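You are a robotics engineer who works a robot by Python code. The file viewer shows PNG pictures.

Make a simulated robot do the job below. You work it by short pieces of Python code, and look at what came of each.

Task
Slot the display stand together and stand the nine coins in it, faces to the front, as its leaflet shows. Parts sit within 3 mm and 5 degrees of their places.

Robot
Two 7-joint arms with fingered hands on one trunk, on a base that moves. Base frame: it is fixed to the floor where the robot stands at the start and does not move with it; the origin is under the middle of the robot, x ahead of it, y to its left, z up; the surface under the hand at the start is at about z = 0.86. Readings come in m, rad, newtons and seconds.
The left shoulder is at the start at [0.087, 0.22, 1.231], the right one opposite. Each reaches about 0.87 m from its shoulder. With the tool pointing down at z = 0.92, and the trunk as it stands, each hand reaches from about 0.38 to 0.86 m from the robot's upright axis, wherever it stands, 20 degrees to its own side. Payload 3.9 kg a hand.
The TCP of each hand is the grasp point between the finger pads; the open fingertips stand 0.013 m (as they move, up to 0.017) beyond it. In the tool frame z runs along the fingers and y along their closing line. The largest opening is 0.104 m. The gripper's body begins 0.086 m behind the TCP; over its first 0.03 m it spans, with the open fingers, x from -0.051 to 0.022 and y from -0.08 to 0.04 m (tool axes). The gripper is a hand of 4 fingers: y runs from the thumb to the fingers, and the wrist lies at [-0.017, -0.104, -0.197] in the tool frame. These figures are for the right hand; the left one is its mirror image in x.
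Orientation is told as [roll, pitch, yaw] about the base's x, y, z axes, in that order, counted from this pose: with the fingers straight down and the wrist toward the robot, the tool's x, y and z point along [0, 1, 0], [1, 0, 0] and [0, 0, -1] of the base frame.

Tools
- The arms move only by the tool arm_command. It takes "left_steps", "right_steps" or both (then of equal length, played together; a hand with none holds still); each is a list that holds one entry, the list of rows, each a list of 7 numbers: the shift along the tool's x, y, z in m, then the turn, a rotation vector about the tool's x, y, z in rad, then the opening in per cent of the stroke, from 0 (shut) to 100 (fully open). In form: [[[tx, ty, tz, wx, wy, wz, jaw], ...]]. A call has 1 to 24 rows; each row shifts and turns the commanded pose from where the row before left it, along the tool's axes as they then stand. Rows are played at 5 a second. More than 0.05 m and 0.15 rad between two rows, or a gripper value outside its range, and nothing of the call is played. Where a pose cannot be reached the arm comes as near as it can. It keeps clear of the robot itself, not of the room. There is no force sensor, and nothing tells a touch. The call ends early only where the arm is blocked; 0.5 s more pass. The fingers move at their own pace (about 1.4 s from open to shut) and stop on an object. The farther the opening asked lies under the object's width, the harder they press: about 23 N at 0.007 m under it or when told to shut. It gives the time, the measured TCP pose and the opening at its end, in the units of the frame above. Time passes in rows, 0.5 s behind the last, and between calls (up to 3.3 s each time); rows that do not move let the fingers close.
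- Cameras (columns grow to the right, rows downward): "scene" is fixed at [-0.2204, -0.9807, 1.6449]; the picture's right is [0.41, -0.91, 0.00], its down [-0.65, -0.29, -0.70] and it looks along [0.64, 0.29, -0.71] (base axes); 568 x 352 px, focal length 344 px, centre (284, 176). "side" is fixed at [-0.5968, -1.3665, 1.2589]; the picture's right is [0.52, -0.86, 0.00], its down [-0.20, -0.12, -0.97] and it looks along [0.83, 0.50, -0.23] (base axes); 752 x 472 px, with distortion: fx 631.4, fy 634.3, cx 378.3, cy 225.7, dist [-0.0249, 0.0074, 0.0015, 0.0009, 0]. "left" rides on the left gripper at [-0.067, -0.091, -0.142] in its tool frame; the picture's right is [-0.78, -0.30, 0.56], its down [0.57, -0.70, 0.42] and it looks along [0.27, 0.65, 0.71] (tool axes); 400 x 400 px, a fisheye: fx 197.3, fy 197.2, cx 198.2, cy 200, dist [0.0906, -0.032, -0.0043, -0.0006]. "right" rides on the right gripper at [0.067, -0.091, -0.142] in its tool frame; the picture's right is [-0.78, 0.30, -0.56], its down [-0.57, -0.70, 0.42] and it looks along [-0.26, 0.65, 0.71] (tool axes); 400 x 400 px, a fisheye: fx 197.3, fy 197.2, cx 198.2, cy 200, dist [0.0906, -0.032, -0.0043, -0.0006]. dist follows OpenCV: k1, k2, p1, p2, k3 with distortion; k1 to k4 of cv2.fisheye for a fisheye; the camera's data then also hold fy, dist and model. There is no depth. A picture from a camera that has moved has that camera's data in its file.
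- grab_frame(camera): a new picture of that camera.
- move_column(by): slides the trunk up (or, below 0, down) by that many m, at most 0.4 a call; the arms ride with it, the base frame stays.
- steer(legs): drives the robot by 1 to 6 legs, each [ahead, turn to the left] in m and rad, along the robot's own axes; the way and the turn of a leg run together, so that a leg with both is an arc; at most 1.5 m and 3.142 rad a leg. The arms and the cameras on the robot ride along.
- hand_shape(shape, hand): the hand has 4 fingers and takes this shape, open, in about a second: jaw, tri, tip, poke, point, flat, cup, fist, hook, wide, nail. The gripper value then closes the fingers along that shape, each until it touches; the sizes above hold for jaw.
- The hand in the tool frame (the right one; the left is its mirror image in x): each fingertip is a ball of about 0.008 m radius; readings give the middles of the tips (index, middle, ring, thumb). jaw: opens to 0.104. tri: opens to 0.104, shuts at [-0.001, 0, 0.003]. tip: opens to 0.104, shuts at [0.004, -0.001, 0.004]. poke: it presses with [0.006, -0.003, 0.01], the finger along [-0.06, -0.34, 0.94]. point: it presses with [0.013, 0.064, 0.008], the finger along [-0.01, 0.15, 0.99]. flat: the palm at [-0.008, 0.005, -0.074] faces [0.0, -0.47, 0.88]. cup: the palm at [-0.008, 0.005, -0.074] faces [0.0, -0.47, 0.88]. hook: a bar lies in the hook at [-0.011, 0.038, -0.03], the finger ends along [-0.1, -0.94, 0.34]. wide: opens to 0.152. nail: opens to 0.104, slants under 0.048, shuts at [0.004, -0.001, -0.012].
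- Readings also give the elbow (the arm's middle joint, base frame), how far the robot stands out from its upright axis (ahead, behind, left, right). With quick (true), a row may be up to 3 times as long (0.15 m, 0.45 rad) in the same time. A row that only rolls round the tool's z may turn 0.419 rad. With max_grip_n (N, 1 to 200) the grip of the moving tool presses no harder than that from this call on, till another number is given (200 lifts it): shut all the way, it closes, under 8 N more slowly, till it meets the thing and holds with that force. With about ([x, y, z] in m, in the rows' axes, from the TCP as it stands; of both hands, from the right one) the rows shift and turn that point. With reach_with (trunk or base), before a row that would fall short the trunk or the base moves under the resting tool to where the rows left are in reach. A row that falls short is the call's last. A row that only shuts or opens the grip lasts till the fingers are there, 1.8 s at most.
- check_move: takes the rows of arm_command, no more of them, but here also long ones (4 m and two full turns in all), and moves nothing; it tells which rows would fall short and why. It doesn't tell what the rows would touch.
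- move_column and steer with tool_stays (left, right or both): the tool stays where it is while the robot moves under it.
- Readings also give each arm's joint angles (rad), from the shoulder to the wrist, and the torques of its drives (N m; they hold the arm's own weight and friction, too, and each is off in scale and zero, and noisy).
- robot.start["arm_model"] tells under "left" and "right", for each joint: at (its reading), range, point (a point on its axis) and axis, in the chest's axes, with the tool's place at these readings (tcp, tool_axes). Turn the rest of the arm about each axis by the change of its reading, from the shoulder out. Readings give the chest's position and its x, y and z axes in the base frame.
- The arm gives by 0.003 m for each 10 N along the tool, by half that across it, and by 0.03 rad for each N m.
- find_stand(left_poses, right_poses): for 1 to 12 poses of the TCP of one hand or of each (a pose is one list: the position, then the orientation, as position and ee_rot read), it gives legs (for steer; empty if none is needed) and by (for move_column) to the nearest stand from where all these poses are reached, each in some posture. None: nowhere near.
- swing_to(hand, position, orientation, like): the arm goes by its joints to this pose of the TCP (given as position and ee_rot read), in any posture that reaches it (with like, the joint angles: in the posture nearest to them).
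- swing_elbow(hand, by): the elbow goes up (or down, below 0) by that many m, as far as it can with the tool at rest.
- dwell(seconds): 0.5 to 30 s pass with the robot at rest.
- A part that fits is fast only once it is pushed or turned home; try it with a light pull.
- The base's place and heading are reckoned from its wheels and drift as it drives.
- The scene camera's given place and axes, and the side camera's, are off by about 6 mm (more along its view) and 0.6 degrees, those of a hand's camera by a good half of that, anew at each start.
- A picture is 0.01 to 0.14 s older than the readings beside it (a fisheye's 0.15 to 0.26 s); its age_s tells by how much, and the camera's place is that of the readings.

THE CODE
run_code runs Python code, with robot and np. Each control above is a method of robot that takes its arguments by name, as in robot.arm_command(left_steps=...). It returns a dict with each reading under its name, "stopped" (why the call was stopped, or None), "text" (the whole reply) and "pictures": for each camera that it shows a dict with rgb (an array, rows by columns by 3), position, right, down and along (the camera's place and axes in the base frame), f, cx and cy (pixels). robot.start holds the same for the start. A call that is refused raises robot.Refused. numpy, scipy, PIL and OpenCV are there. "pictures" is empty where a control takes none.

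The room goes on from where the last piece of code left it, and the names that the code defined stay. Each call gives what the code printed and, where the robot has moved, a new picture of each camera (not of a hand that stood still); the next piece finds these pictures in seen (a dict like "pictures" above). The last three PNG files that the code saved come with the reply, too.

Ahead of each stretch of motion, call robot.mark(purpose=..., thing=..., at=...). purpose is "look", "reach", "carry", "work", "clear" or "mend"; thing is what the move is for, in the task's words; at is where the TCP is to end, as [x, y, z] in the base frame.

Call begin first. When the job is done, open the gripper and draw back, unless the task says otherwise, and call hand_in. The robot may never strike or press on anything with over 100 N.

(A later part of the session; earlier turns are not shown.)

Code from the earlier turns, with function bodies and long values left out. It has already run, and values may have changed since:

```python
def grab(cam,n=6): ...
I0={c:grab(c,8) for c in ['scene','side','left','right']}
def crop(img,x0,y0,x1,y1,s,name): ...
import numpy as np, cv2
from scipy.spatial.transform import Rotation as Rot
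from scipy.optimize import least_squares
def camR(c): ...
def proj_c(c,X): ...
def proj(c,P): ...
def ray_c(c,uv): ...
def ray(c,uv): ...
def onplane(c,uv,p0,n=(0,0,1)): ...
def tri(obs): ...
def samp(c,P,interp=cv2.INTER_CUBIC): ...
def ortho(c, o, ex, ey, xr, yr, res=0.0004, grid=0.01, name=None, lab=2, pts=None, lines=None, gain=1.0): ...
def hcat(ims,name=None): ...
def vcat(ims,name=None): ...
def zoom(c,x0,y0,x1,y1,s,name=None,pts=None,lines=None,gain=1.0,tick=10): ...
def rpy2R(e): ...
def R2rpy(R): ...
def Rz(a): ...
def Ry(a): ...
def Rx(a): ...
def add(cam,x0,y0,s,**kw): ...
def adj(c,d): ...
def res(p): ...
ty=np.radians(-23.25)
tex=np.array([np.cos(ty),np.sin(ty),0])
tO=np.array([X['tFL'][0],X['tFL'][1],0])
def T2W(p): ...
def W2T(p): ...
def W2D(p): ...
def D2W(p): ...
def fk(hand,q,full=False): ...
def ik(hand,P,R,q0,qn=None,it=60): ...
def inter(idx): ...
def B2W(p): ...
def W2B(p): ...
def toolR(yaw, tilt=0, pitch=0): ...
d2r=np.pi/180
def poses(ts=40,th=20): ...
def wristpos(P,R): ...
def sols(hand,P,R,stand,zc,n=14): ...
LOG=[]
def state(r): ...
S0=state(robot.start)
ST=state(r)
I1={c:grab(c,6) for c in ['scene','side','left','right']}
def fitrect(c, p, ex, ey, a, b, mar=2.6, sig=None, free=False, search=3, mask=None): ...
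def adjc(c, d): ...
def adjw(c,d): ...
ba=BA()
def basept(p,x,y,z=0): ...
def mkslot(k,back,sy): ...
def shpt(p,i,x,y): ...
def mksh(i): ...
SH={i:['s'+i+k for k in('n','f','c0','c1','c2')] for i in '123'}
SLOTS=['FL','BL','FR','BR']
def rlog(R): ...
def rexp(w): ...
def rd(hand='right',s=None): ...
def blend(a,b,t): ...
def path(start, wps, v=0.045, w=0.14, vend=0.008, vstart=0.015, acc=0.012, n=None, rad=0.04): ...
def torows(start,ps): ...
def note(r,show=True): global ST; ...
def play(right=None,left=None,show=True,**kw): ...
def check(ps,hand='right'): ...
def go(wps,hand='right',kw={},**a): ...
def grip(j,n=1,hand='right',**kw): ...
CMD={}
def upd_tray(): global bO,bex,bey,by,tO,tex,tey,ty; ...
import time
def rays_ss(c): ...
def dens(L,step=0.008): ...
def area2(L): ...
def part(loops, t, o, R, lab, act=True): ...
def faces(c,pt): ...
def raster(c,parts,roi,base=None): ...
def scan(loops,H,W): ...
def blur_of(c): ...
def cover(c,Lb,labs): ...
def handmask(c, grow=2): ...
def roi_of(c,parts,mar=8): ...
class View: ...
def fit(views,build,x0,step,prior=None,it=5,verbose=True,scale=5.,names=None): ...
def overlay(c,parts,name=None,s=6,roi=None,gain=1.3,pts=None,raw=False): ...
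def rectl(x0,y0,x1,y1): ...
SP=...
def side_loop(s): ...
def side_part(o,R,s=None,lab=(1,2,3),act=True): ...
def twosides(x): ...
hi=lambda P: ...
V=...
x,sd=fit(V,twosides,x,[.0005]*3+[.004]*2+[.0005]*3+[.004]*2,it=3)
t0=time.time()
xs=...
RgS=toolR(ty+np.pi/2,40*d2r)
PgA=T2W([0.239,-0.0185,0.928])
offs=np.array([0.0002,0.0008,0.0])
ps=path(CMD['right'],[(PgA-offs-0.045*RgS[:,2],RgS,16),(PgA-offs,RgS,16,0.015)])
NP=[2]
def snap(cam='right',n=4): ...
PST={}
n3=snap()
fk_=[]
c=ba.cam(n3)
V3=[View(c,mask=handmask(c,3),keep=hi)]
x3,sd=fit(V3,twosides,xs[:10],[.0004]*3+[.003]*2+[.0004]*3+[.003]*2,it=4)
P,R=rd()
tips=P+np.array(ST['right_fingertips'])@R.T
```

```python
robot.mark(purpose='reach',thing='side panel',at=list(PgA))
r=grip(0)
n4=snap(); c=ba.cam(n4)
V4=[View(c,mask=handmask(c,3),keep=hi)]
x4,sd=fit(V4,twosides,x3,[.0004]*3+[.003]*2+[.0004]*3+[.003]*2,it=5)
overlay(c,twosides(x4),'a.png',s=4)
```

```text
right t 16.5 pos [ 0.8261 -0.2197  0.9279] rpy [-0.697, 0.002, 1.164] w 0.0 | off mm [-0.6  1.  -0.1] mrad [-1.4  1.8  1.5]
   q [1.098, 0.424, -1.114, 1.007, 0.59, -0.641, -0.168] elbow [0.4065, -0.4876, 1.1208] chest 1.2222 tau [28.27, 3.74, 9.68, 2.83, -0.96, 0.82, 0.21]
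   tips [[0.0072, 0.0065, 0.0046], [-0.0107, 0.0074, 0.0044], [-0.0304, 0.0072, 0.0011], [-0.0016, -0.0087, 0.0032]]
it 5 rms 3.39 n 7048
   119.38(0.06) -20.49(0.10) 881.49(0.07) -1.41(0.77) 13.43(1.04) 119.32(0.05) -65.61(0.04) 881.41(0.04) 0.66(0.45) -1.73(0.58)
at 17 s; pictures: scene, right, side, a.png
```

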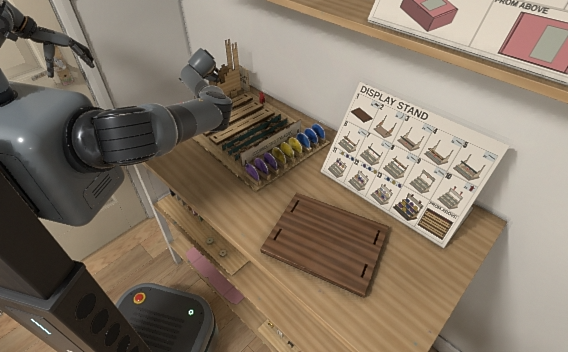

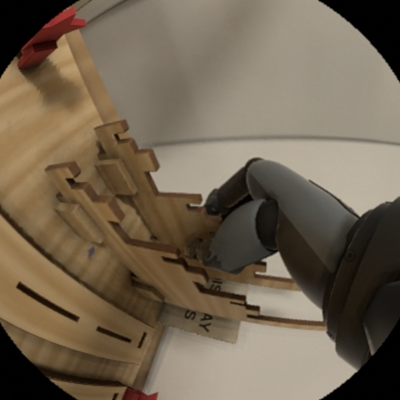

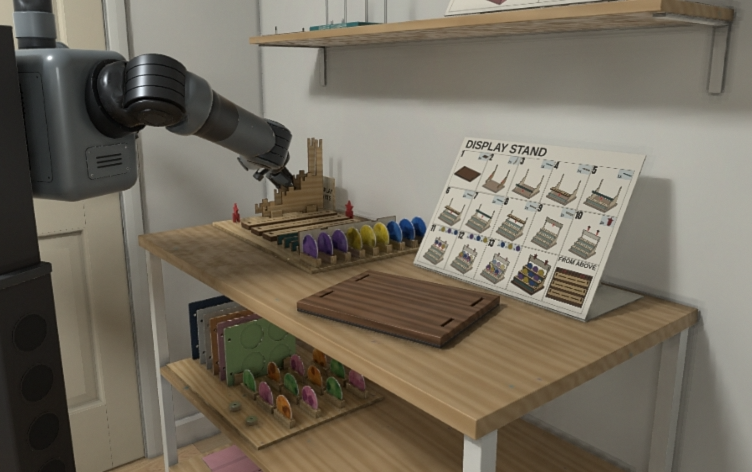

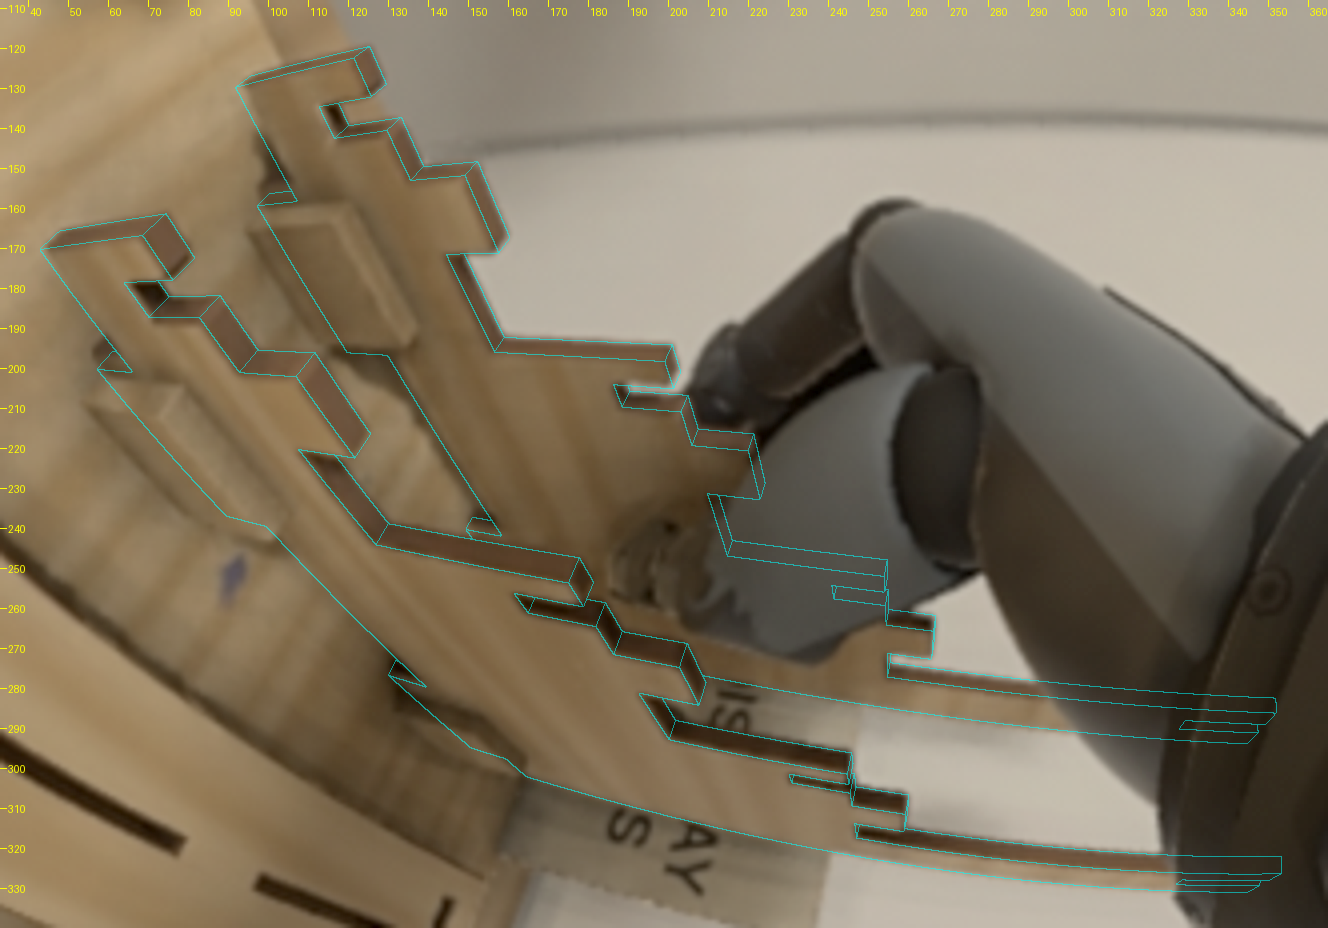

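```python
RN=0.002
for k in ba.prior:
    if k.startswith('n_'): ba.prior[k]=(np.zeros(6),np.array([PN]*3+[RN]*3))
def H(P,R): T=np.eye(4); T[:3,:3]=R; T[:3,3]=P; return T
def Hc(c): return H(c['position'],camR(c))
inv=np.linalg.inv
Ms=[inv(H(*rd('right',s)))@Hc(c) for s,c in [(S0,I0['right']),(LOG[0],I1['right']),(PST[n3],ba.pics[n3][0]),(PST[n4],ba.pics[n4][0])]]
for M in Ms: print(M[:3,3],rlog(Ms[0][:3,:3].T@M[:3,:3]))
MNT=H(np.mean([M[:3,3] for M in Ms],0),Rot.from_matrix([M[:3,:3] for M in Ms]).mean().as_matrix())
def toolof(nm):
    d=ba.p['right']; Mc=MNT@H(d[:3],rexp(d[3:])); return Hc(ba.cam(nm))@inv(Mc)
def Hside(x): return H(T2W(x[:3]),Rz(ty+x[3])@Rx(x[4]))
G=inv(toolof(n4))@Hside(x4[:5]); print(G)
def Hbase(x=0,y=0,z=0): b=ba.p['base']; return H(b[:3]+Rz(b[3])@np.array([x,y,z]),Rz(b[3]))
def PR(T): return T[:3,3].copy(),T[:3,:3].copy()
Tt=Hbase(-0.051-0.0425,-0.1203,0.012+0.022)@inv(G)
P0,R0_=CMD['right'][:2]
Ph,Rh=PR(Tt); print(Ph,R2rpy(Rh))
wps=[(P0+[0,0,0.05],R0_,0,0.02,0.02),(P0-0.15*tex+[0,0,0.125],R0_,0,None,0.05),(Ph+[0.03,0.06,0.09],Rh,0,None,0.08),(Ph,Rh,0,0.03)]
ps=path(CMD['right'],wps,vstart=0.008); print(len(ps)); r=check(ps)
q=np.array(ST['right_joint angles']); stand=(0.019,-0.2805,0.1535)
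def simq(ps,q=None,zc=None,show=True):
    q=np.array(ST['right_joint angles']) if q is None else q; zc=zc or ST['chest position'][2]; Rb=Rz(stand[2]); o=np.array([stand[0],stand[1],zc]); Q=[]
    for P,R,j in ps:
        q,e=ik('right',Rb.T@(P-o),Rb.T@R,q,it=10); pts=fk('right',q,True)[2]; Q.append(q)
        if show: print(np.round(P,3),np.round(q,2),round(e,4),'elbow',np.round(Rb@pts[3]+o,2),'wrist',np.round(Rb@pts[5]+o,2))
    return Q
Q=simq(ps)
```

```text
[ 0.0678 -0.0921 -0.1413] [0. 0. 0.]
[ 0.0681 -0.09   -0.143 ] [-0.0013 -0.0009  0.0027]
[ 0.0667 -0.0895 -0.1417] [-0.0027  0.0001  0.0031]
[ 0.0675 -0.0913 -0.1418] [-0.0001 -0.0013  0.0015]
[[-0.7672 -0.0132 -0.6413  0.1208]
 [-0.0039  0.9999 -0.016  -0.0009]
 [ 0.6414 -0.0098 -0.7671 -0.0407]
 [ 0.      0.      0.      1.    ]]
[ 0.3339 -0.9764  0.9595] [-0.6963  0.016   1.5218]
29
right 24 rows: every row is in reach
right fingertips at the last pose, as now bent (base frame): [[0.332, -0.968, 0.953], [0.346, -0.969, 0.964], [0.358, -0.969, 0.979], [0.337, -0.985, 0.959]]
[ 0.827 -0.221  0.941] [ 1.11  0.44 -1.1   1.04  0.6  -0.66 -0.17] 0.0 elbow [ 0.41 -0.49  1.13] wrist [ 0.68 -0.27  1.1 ]
[ 0.827 -0.221  0.961] [ 1.13  0.47 -1.09  1.08  0.63 -0.7  -0.18] 0.0 elbow [ 0.41 -0.5   1.13] wrist [ 0.68 -0.27  1.12]
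[ 0.815 -0.216  0.984] [ 1.13  0.5  -1.08  1.17  0.62 -0.77 -0.15] 0.0 elbow [ 0.41 -0.51  1.14] wrist [ 0.67 -0.27  1.14]
[ 0.784 -0.202  1.001] [ 1.11  0.54 -1.06  1.34  0.56 -0.87 -0.07] 0.0 elbow [ 0.41 -0.52  1.14] wrist [ 0.64 -0.25  1.16]
[ 0.748 -0.187  1.021] [ 1.1   0.57 -1.05  1.49  0.52 -0.99 -0.  ] 0.0 elbow [ 0.41 -0.53  1.14] wrist [ 0.6  -0.24  1.18]
[ 0.712 -0.174  1.04 ] [ 1.09  0.58 -1.04  1.63  0.49 -1.1   0.06] 0.0 elbow [ 0.41 -0.53  1.14] wrist [ 0.57 -0.23  1.2 ]
[ 0.677 -0.193  1.052] [ 1.04  0.68 -1.01  1.82  0.49 -1.17  0.08] 0.0 elbow [ 0.4  -0.56  1.14] wrist [ 0.53 -0.25  1.21]
[ 0.658 -0.233  1.053] [ 0.96  0.81 -0.97  1.98  0.51 -1.17  0.07] 0.0 elbow [ 0.39 -0.6   1.13] wrist [ 0.51 -0.29  1.21]
[ 0.641 -0.273  1.052] [ 0.87  0.95 -0.92  2.12  0.54 -1.13  0.05] 0.0 elbow [ 0.36 -0.64  1.14] wrist [ 0.5  -0.33  1.21]
[ 0.624 -0.313  1.052] [ 0.77  1.1  -0.85  2.24  0.59 -1.07  0.02] 0.0 elbow [ 0.33 -0.68  1.15] wrist [ 0.48 -0.37  1.21]
[ 0.606 -0.353  1.052] [ 0.65  1.27 -0.76  2.34  0.65 -0.97 -0.  ] 0.0 elbow [ 0.3  -0.72  1.17] wrist [ 0.47 -0.42  1.21]
[ 0.589 -0.393  1.052] [ 0.5   1.48 -0.65  2.42  0.71 -0.82 -0.01] 0.0 elbow [ 0.25 -0.75  1.21] wrist [ 0.45 -0.46  1.21]
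[ 0.572 -0.433  1.052] [ 0.28  1.76 -0.49  2.48  0.75 -0.57  0.04] 0.0 elbow [ 0.21 -0.76  1.27] wrist [ 0.43 -0.5   1.21]
[ 0.555 -0.473  1.052] [ 0.37  2.12 -0.77  2.47  0.42 -0.19  0.43] 0.0 elbow [ 0.17 -0.74  1.36] wrist [ 0.42 -0.54  1.21]
[ 0.537 -0.514  1.051] [ 0.7   2.23 -1.2   2.46  0.17  0.    0.56] 0.0 elbow [ 0.13 -0.74  1.37] wrist [ 0.4  -0.59  1.21]
[ 0.52  -0.554  1.051] [ 0.88  2.34 -1.47  2.44  0.11  0.16  0.5 ] 0.0 elbow [ 0.1  -0.73  1.37] wrist [ 0.39 -0.63  1.21]
[ 0.503 -0.594  1.051] [ 0.94  2.43 -1.6   2.4   0.1   0.31  0.42] 0.0 elbow [ 0.07 -0.73  1.38] wrist [ 0.37 -0.67  1.21]
[ 0.486 -0.634  1.051] [ 0.95  2.5  -1.68  2.34  0.1   0.46  0.34] 0.0 elbow [ 0.05 -0.72  1.38] wrist [ 0.36 -0.71  1.21]
[ 0.468 -0.674  1.051] [ 0.95  2.54 -1.74  2.25  0.1   0.6   0.27] 0.0032 elbow [ 0.04 -0.71  1.39] wrist [ 0.34 -0.76  1.21]
[ 0.451 -0.714  1.05 ] [ 0.94  2.54 -1.8   2.15  0.1   0.74  0.21] 0.0121 elbow [ 0.04 -0.71  1.38] wrist [ 0.33 -0.8   1.21]
[ 0.434 -0.754  1.05 ] [ 0.93  2.54 -1.84  2.03  0.11  0.88  0.15] 0.0091 elbow [ 0.04 -0.71  1.38] wrist [ 0.31 -0.84  1.21]
[ 0.416 -0.795  1.05 ] [ 0.93  2.53 -1.89  1.89  0.12  1.01  0.1 ] 0.0 elbow [ 0.04 -0.71  1.38] wrist [ 0.29 -0.88  1.21]
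[ 0.399 -0.835  1.05 ] [ 0.93  2.48 -1.95  1.74  0.13  1.14  0.04] 0.0 elbow [ 0.05 -0.72  1.38] wrist [ 0.28 -0.93  1.21]
[ 0.382 -0.875  1.047] [ 0.93  2.42 -2.01  1.57  0.16  1.26 -0.02] 0.0 elbow [ 0.07 -0.73  1.37] wrist [ 0.26 -0.97  1.21]
[ 0.365 -0.913  1.036] [ 0.94  2.32 -2.12  1.39  0.23  1.38 -0.11] 0.0 elbow [ 0.09 -0.74  1.36] wrist [ 0.25 -1.01  1.2 ]
[ 0.352 -0.94   1.014] [ 0.96  2.2  -2.27  1.24  0.33  1.46 -0.21] 0.0 elbow [ 0.11 -0.75  1.34] wrist [ 0.23 -1.04  1.18]
[ 0.344 -0.956  0.99 ] [ 0.95  2.09 -2.41  1.15  0.46  1.52 -0.3 ] 0.0 elbow [ 0.13 -0.76  1.32] wrist [ 0.23 -1.05  1.15]
[ 0.338 -0.969  0.97 ] [ 0.91  1.97 -2.54  1.06  0.63  1.59 -0.38] 0.0001 elbow [ 0.16 -0.77  1.3 ] wrist [ 0.22 -1.07  1.13]
[ 0.334 -0.976  0.959] [ 0.8   1.9  -2.54  1.02  0.74  1.63 -0.42] 0.0001 elbow [ 0.17 -0.77  1.29] wrist [ 0.22 -1.07  1.12]
at 17 s; pictures: scene, side
```

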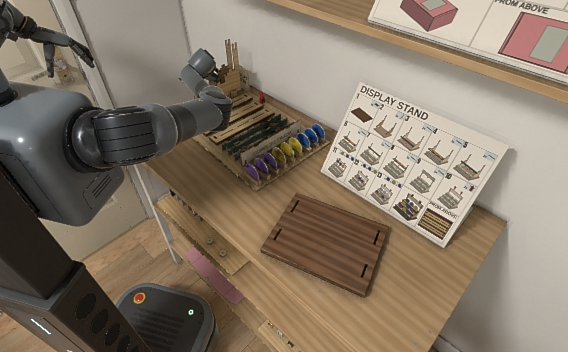

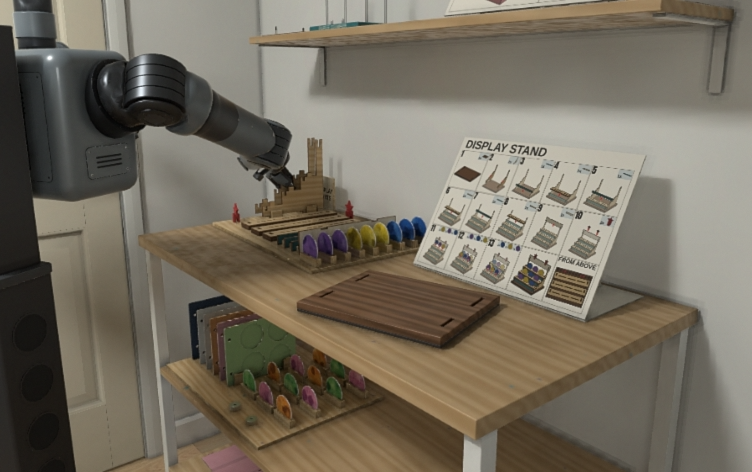

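```python
Rm=toolR(ty+np.pi/2+0.12,40*d2r); Rm2=toolR(ty+np.pi/2+0.24,40*d2r)
wps=[(P0+[0,0,0.05],R0_,0,0.02,0.02),(P0-0.15*tex+[0,0,0.115],R0_,0,None,0.05),(np.array([0.635,-0.47,1.035]),Rm,0,None,0.1),(np.array([0.50,-0.75,1.03]),Rm2,0,None,0.1),(Ph+[0.01,0.02,0.045],Rh,0,None,0.05),(Ph,Rh,0,0.03)]
ps=path(CMD['right'],wps,vstart=0.008); print(len(ps)); r=check(ps)
if 'short' not in r['text']:
    robot.mark(purpose='carry',thing='side panel',at=list(Ph))
    play(right=ps)
```

```text
28
right 24 rows: every row is in reach
right fingertips at the last pose, as now bent (base frame): [[0.332, -0.968, 0.953], [0.346, -0.969, 0.964], [0.358, -0.969, 0.979], [0.337, -0.985, 0.959]]
right t 23.3 pos [ 0.3335 -0.9761  0.9618] rpy [-0.692, 0.02, 1.523] w 0.0 | off mm [-0.4  0.3  2.3] mrad [-3.8  4.5  1.1]
   q [-0.093, 1.918, -1.618, 1.045, 0.74, 1.611, -0.4] elbow [0.1643, -0.7679, 1.2935] chest 1.2216 tau [-0.67, 20.85, 0.43, -4.6, 0.89, 0.82, 0.12]
   tips [[0.0072, 0.0076, 0.0045], [-0.0111, 0.0073, 0.0041], [-0.0298, 0.0051, -0.0004], [-0.0001, -0.0079, 0.0026]]
at 23 s; pictures: scene, right, side
```

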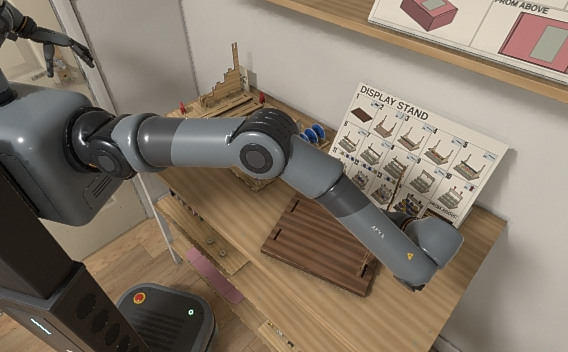

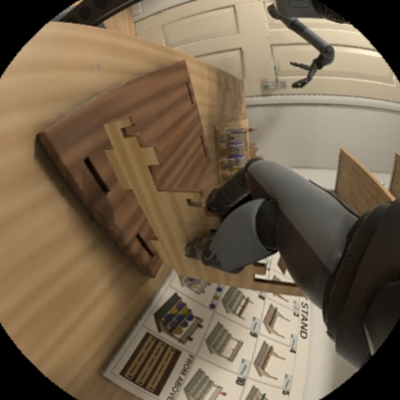

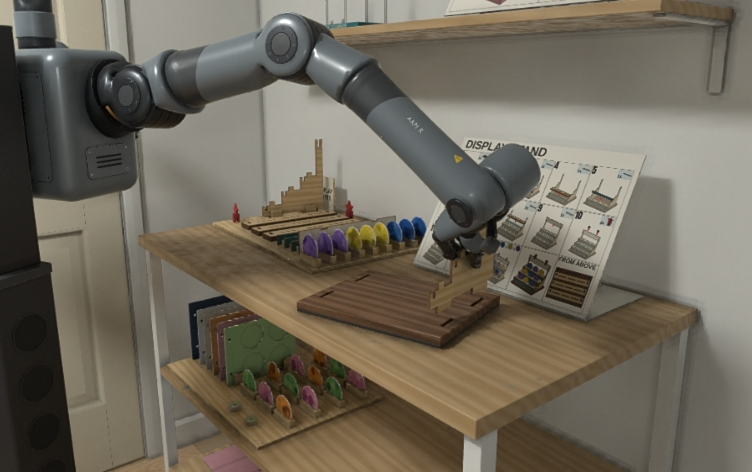

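```python
n5=snap(); sd5=dict(ba.cam('side'),rgb=grab('side',6)['rgb'])
ba.rect(n5,SLOTS,search=5,maxang=1.15); ba.solve(); ba.show('right','n_'+n5,'base','span','slotx')
BP=dict(x0=-0.109,x1=0.109,w=0.141,t=0.016,fl=0.0405,bl=0.0505,sw=0.0055)
def base_part(T=None,act=False,b=None):
    T=Hbase() if T is None else T; b=b or BP; sp=b.get('sp',ba.p['span'][0])/2; bx=-0.051+b.get('sx',ba.p['slotx'][0])
    L=[rectl(b['x0'],-b['w'],b['x1'],b['w'])]
    for s in(-1,1):
        L+=[rectl(-0.051-b['fl']/2,s*sp-b['sw']/2,-0.051+b['fl']/2,s*sp+b['sw']/2),rectl(bx-b['bl']/2,s*sp-b['sw']/2,bx+b['bl']/2,s*sp+b['sw']/2)]
    return part(L,b['t'],T[:3,3]-T[:3,2]*b['t']/2,T[:3,:3],(5,6,6),act)
def dH(x,about=(0,0,0)):
    # small motion in the part's own axes about a point
    R=rexp(x[3:6]); a=np.array(about); return H(np.array(x[:3])+a-R@a,R)
Ts=toolof(n5)@G
sp_=lambda T,s=None,**k:side_part(T[:3,3],T[:3,:3],s,**k)
c=ba.cam(n5); sd5=dict(ba.cam('side'),rgb=sd5['rgb'])
overlay(c,[sp_(Ts),base_part(act=True)],'a.png',s=5.5,roi=(25,50,305,310))
zoom(c,25,50,305,310,5.5,'b.png',gain=1.4)
overlay(sd5,[sp_(Ts),base_part(act=True)],'c.png',s=10,roi=(410,235,520,350))
```

```text
r5 FL(2.4,9.1) BL:x FR:x BR(2.7,4.4)
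chi 0.43 {'scene': 0.45, 'side': 0.38, 'r0': 0.65, 'l0': 0.35, 'r1': 0.46, 'l1': 0.42, 'r2': 0.3, 'l2': 0.41, 'r3': 0.21, 'r5': 0.26}
right [ 0.5 -1.8 -5.2  1.1 -2.2 -3.1] +- [1.4 0.9 1.6 1.5 1.8 1.4]
n_r5 [-0.3  0.1 -0.1 -0.1 -1.3 -0.7] +- [0.5 0.5 0.5 1.9 1.8 1.7]
base [ 314.7 -855.2  880.9  -53.4] +- [1.2 1.  1.7 2.2]
span [239.8] +- [0.3]
slotx [110.1] +- [0.6]
at 23 s; pictures: a.png, b.png, c.png
```

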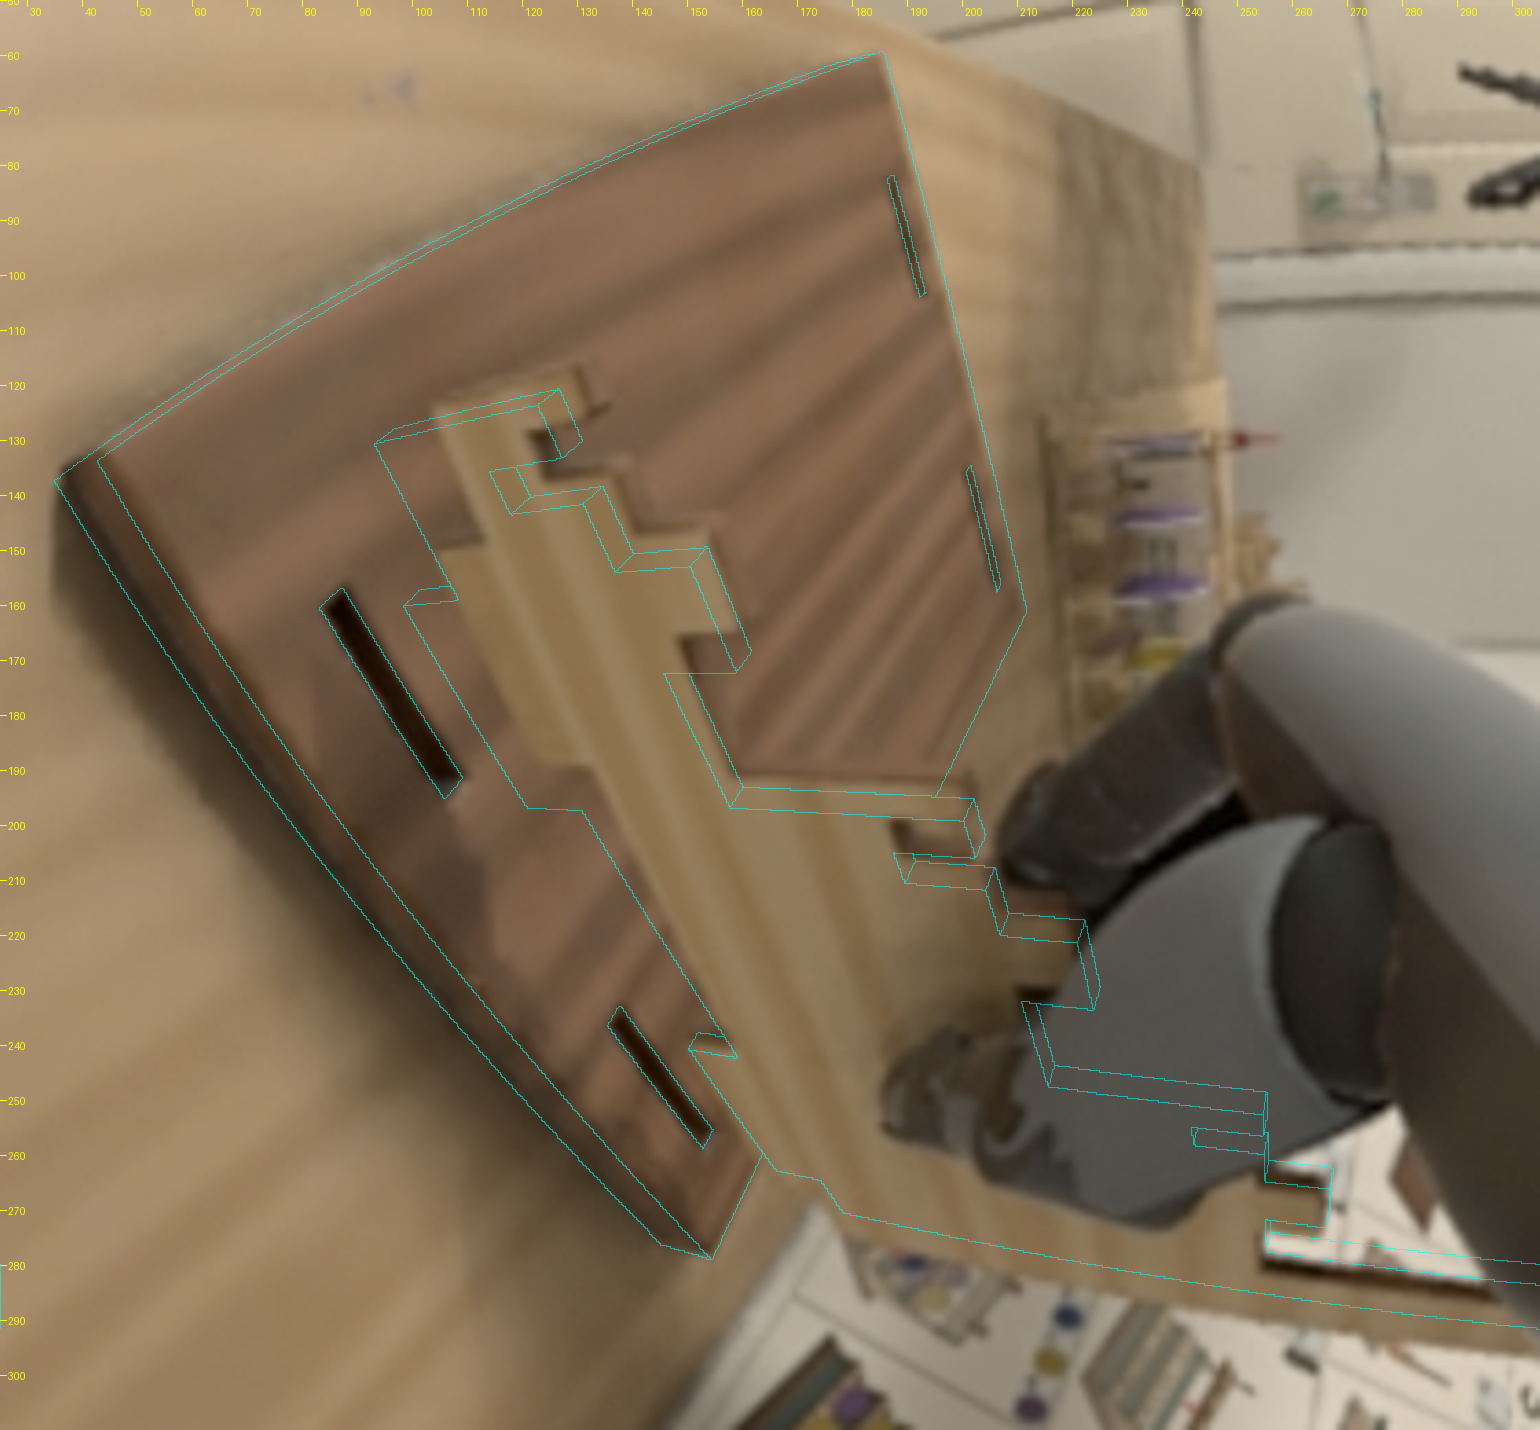

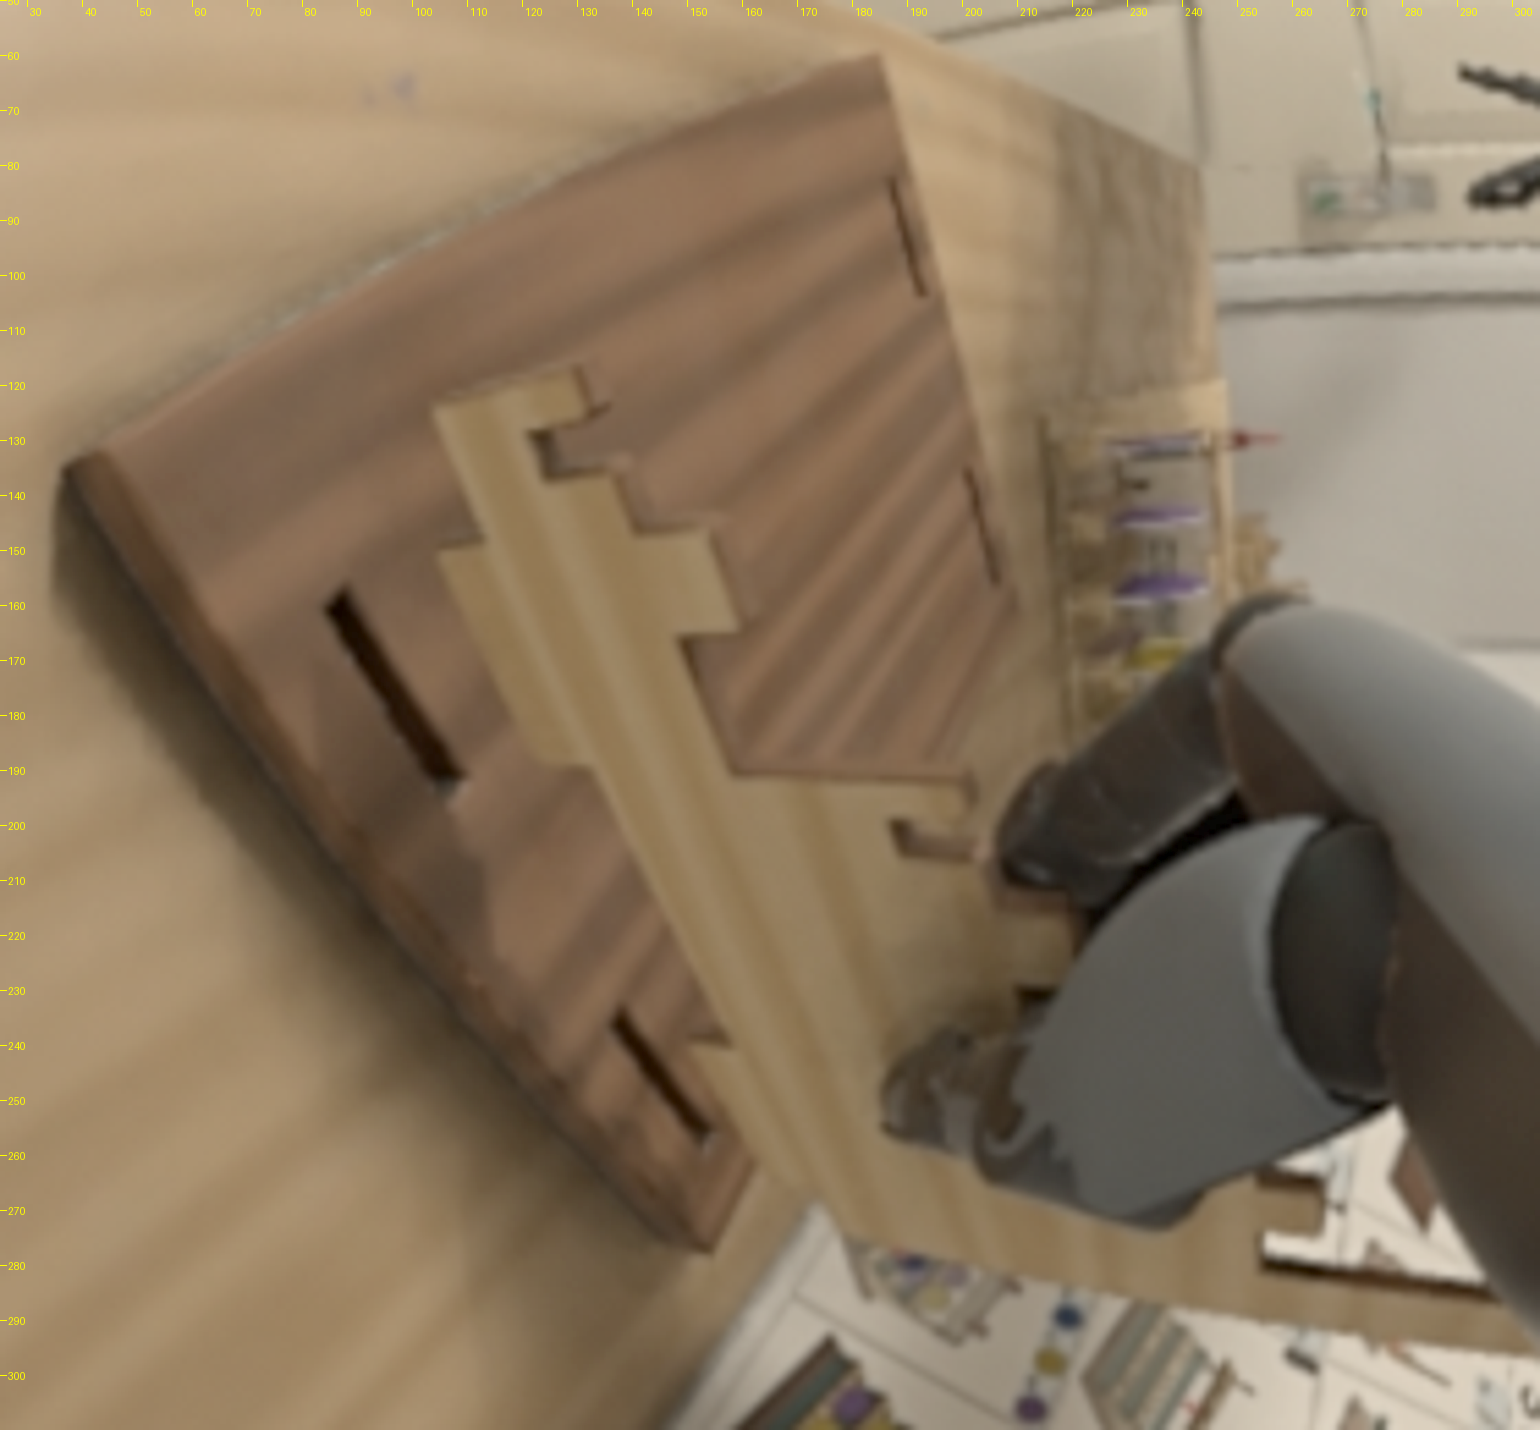

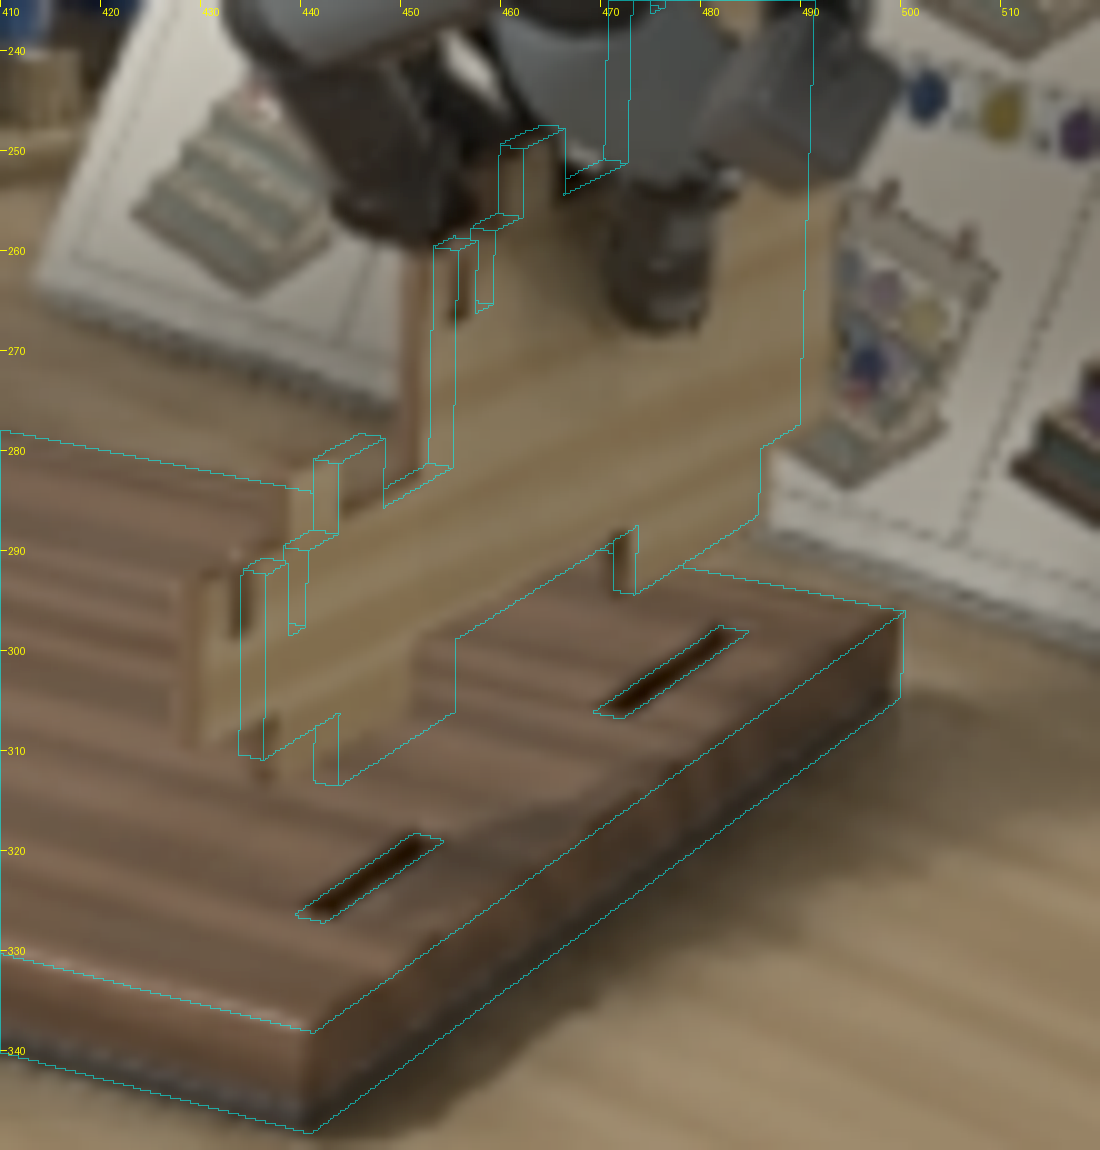

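```python
def pnp(T,obs,about=(0,0,0),prior=(.01,.01,.01,.2,.2,.2)):
    def f(x):
        Tn=T@dH(x,about); return np.concatenate([proj(c,Tn[:3,:3]@np.array(p)+Tn[:3,3])-uv for c,p,uv in obs]+[x/np.array(prior)*.5])
    s=least_squares(f,np.zeros(6)); print('pnp',np.round(s.x*1e3,1),np.round(s.fun[:-6],1)); return T@dH(s.x,about)
S=SP; hy=-S['t']/2
Ts=pnp(Ts,[(c,(0,hy,0),(103.7,123.6)),(c,(S['f0'],hy,-S['bd']),(104.5,150.4)),(c,(S['tx']+S['tw']/2,hy,S['h1']+S['th']),(159.2,164.9)),(c,(S['p'],hy,S['h1']),(158.3,191.1)),(c,(S['b0'],hy,-S['bd']),(150.5,240)),(c,(S['px'],hy,S['h1']+2*S['h']),(254.5,280.5))],about=(.12,0,.05))
kb=['f0','f1','b0','b1','bd','h1','L','t']
def bld(x):
    s=dict(SP); s.update(zip(kb,x[6:])); return [sp_(Ts@dH(x,(.1,0,0)),s)]
msd=np.zeros((472,752),bool); msd[:256]=True; msd[:270,468:483]=True; msd[:262,435:458]=True
Vh=View(c,[base_part()],mask=handmask(c,3)); Vs=View(sd5,[base_part()],mask=msd)
x,sd=fit([Vh,Vs],bld,np.r_[np.zeros(6),[SP[k] for k in kb]],[.0004]*3+[.003]*3+[.0005]*len(kb),prior=[.005]*3+[.05]*3+[.002]*6+[.0005,.0005],it=6,names=list('xyzabc')+kb)
overlay(c,bld(x)+[base_part(act=True)],'a.png',s=5.5,roi=(25,50,305,310))
overlay(sd5,bld(x)+[base_part(act=True)],'c.png',s=10,roi=(410,235,520,350))
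Tn=Ts@dH(x,(.1,0,0)); print(inv(Hbase())@Tn); print(inv(toolof(n5))@Tn)
```

```text
pnp [ -0.9   0.8  -1.3  37.  -24.4 -94.1] [-1.5 -0.2  0.7  2.4  1.2 -1.   0.3 -1.1 -0.2 -0.9 -0.6  1. ]
it 6 rms 3.24 n 4815
   x=0.51(0.08) y=-2.10(0.08) z=2.35(0.11) a=-24.28(0.77) b=3.74(0.63) c=5.35(0.56) f0=20.43(0.20) f1=58.62(0.28) b0=125.77(0.20) b1=173.72(0.79) bd=11.69(0.17) h1=26.72(0.10) L=194.06(0.13) t=3.88(0.05)
[[ 0.996   0.0881 -0.0168 -0.0935]
 [-0.0882  0.9961 -0.0071 -0.1108]
 [ 0.0161  0.0086  0.9998  0.0329]
 [ 0.      0.      0.      1.    ]]
[[-0.775  -0.09   -0.6255  0.1206]
 [-0.0931  0.9953 -0.0278  0.0102]
 [ 0.6251  0.0367 -0.7797 -0.0391]
 [ 0.      0.      0.      1.    ]]
at 23 s; pictures: a.png, c.png
```

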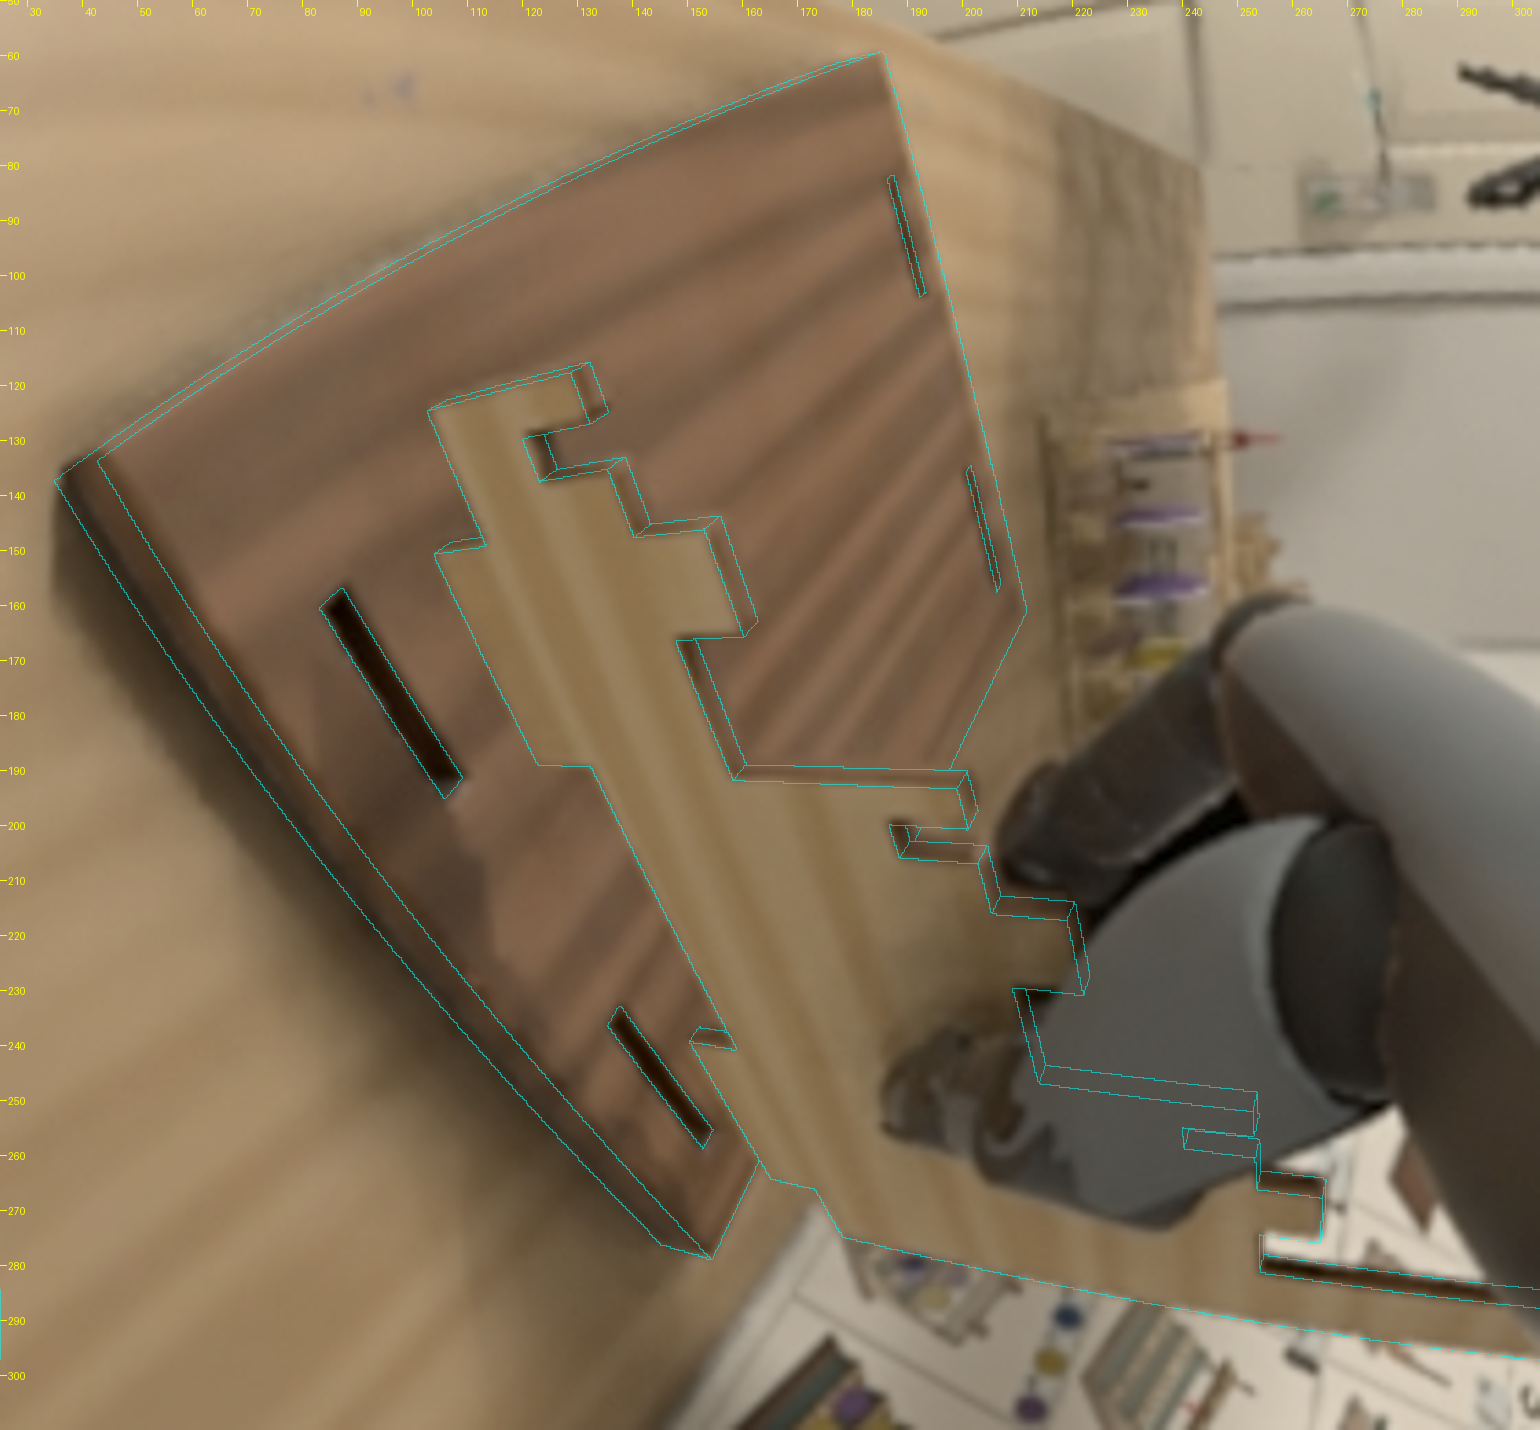

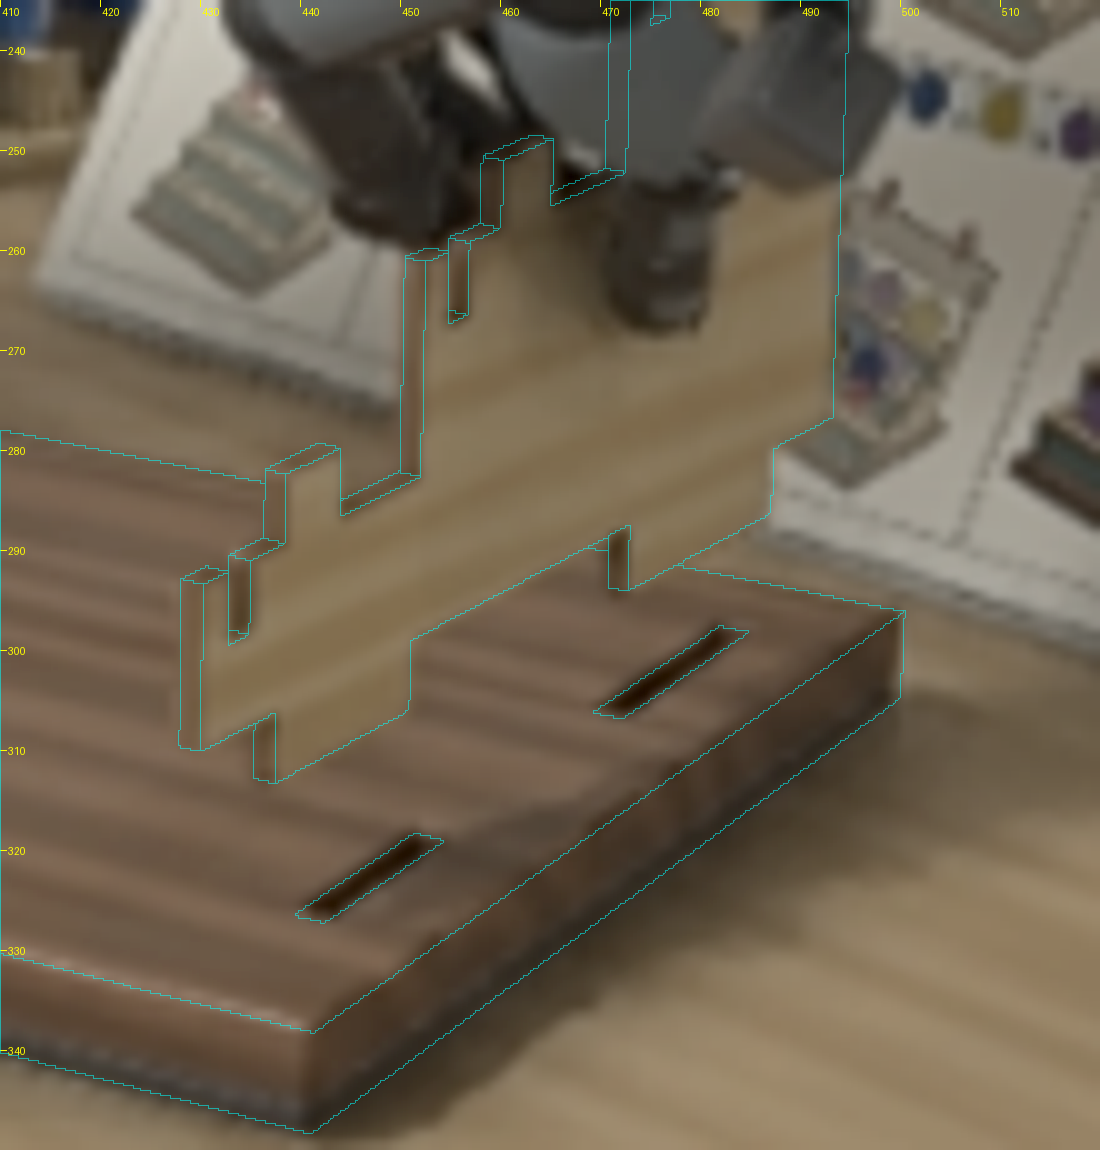

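```python
SP.update(f0=.0204,f1=.0586,b0=.1258,b1=.1738,bd=.012,h1=.0268,t=.004,H=SP['H']-.0022)
c=ba.cam(n5)
for k in SLOTS:
    f=fitrect(c,ba.pt(k),*ba.fn[k][2](ba.p),free=True,search=1); print(k,np.round(f['t'][:3],2),np.round(f['t'][3:]*ba.fn[k][2](ba.p)[2:]*1e3,1),round(f['contrast'],2),round(f['rms'],3),np.round(np.array(f['px'])*1e3,1))
def bldb(x):
    b=dict(BP,sw=x[2],fl=x[3],bl=x[4],sx=x[5]); return [base_part(Hbase(x[0],x[1])@dH([0,0,0,0,0,x[6]],(0,-.12,0)),True,b)]
rs=lambda P:(lambda q:(np.abs(q[:,1]+0.12)<0.008)&(np.abs(q[:,0])<0.095))((P-Hbase()[:3,3])@Hbase()[:3,:3])
x,sd=fit([View(c,[sp_(Tn)],keep=rs,sig=3.5)],bldb,[0,0,.0052,.04,.05,.1101,0],[.0004]*6+[.004],names=['x','y','sw','fl','bl','sx','yaw'])
hcat([ortho(c,Hbase(0,-0.12)[:3,3],Hbase()[:3,0],Hbase()[:3,1],(-0.085,0.10),(-0.02,0.02),res=0.00012,grid=0.005,gain=1.5)],'a.png')
```

```text
FL [0.27 0.13 0.8 ] [41.3  1.7] 2.36 0.073 [2.  4.3]
BL [-1.24 -0.4   0.81] [51.8  1.6] 2.36 0.066 [3.2 4.9]
FR [-0.16  0.41  1.02] [39.7  6.2] 0.86 0.096 [1.  1.1]
BR [-0.23  0.03  0.83] [49.5  5.6] 0.82 0.078 [2.  1.5]
it 3 rms 3.03 n 1860
   x=0.03(0.10) y=0.18(0.03) sw=5.86(0.07) fl=39.60(0.20) bl=49.29(0.47) sx=109.86(0.25) yaw=-2.88(0.55)
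at 23 s; pictures: a.png
```

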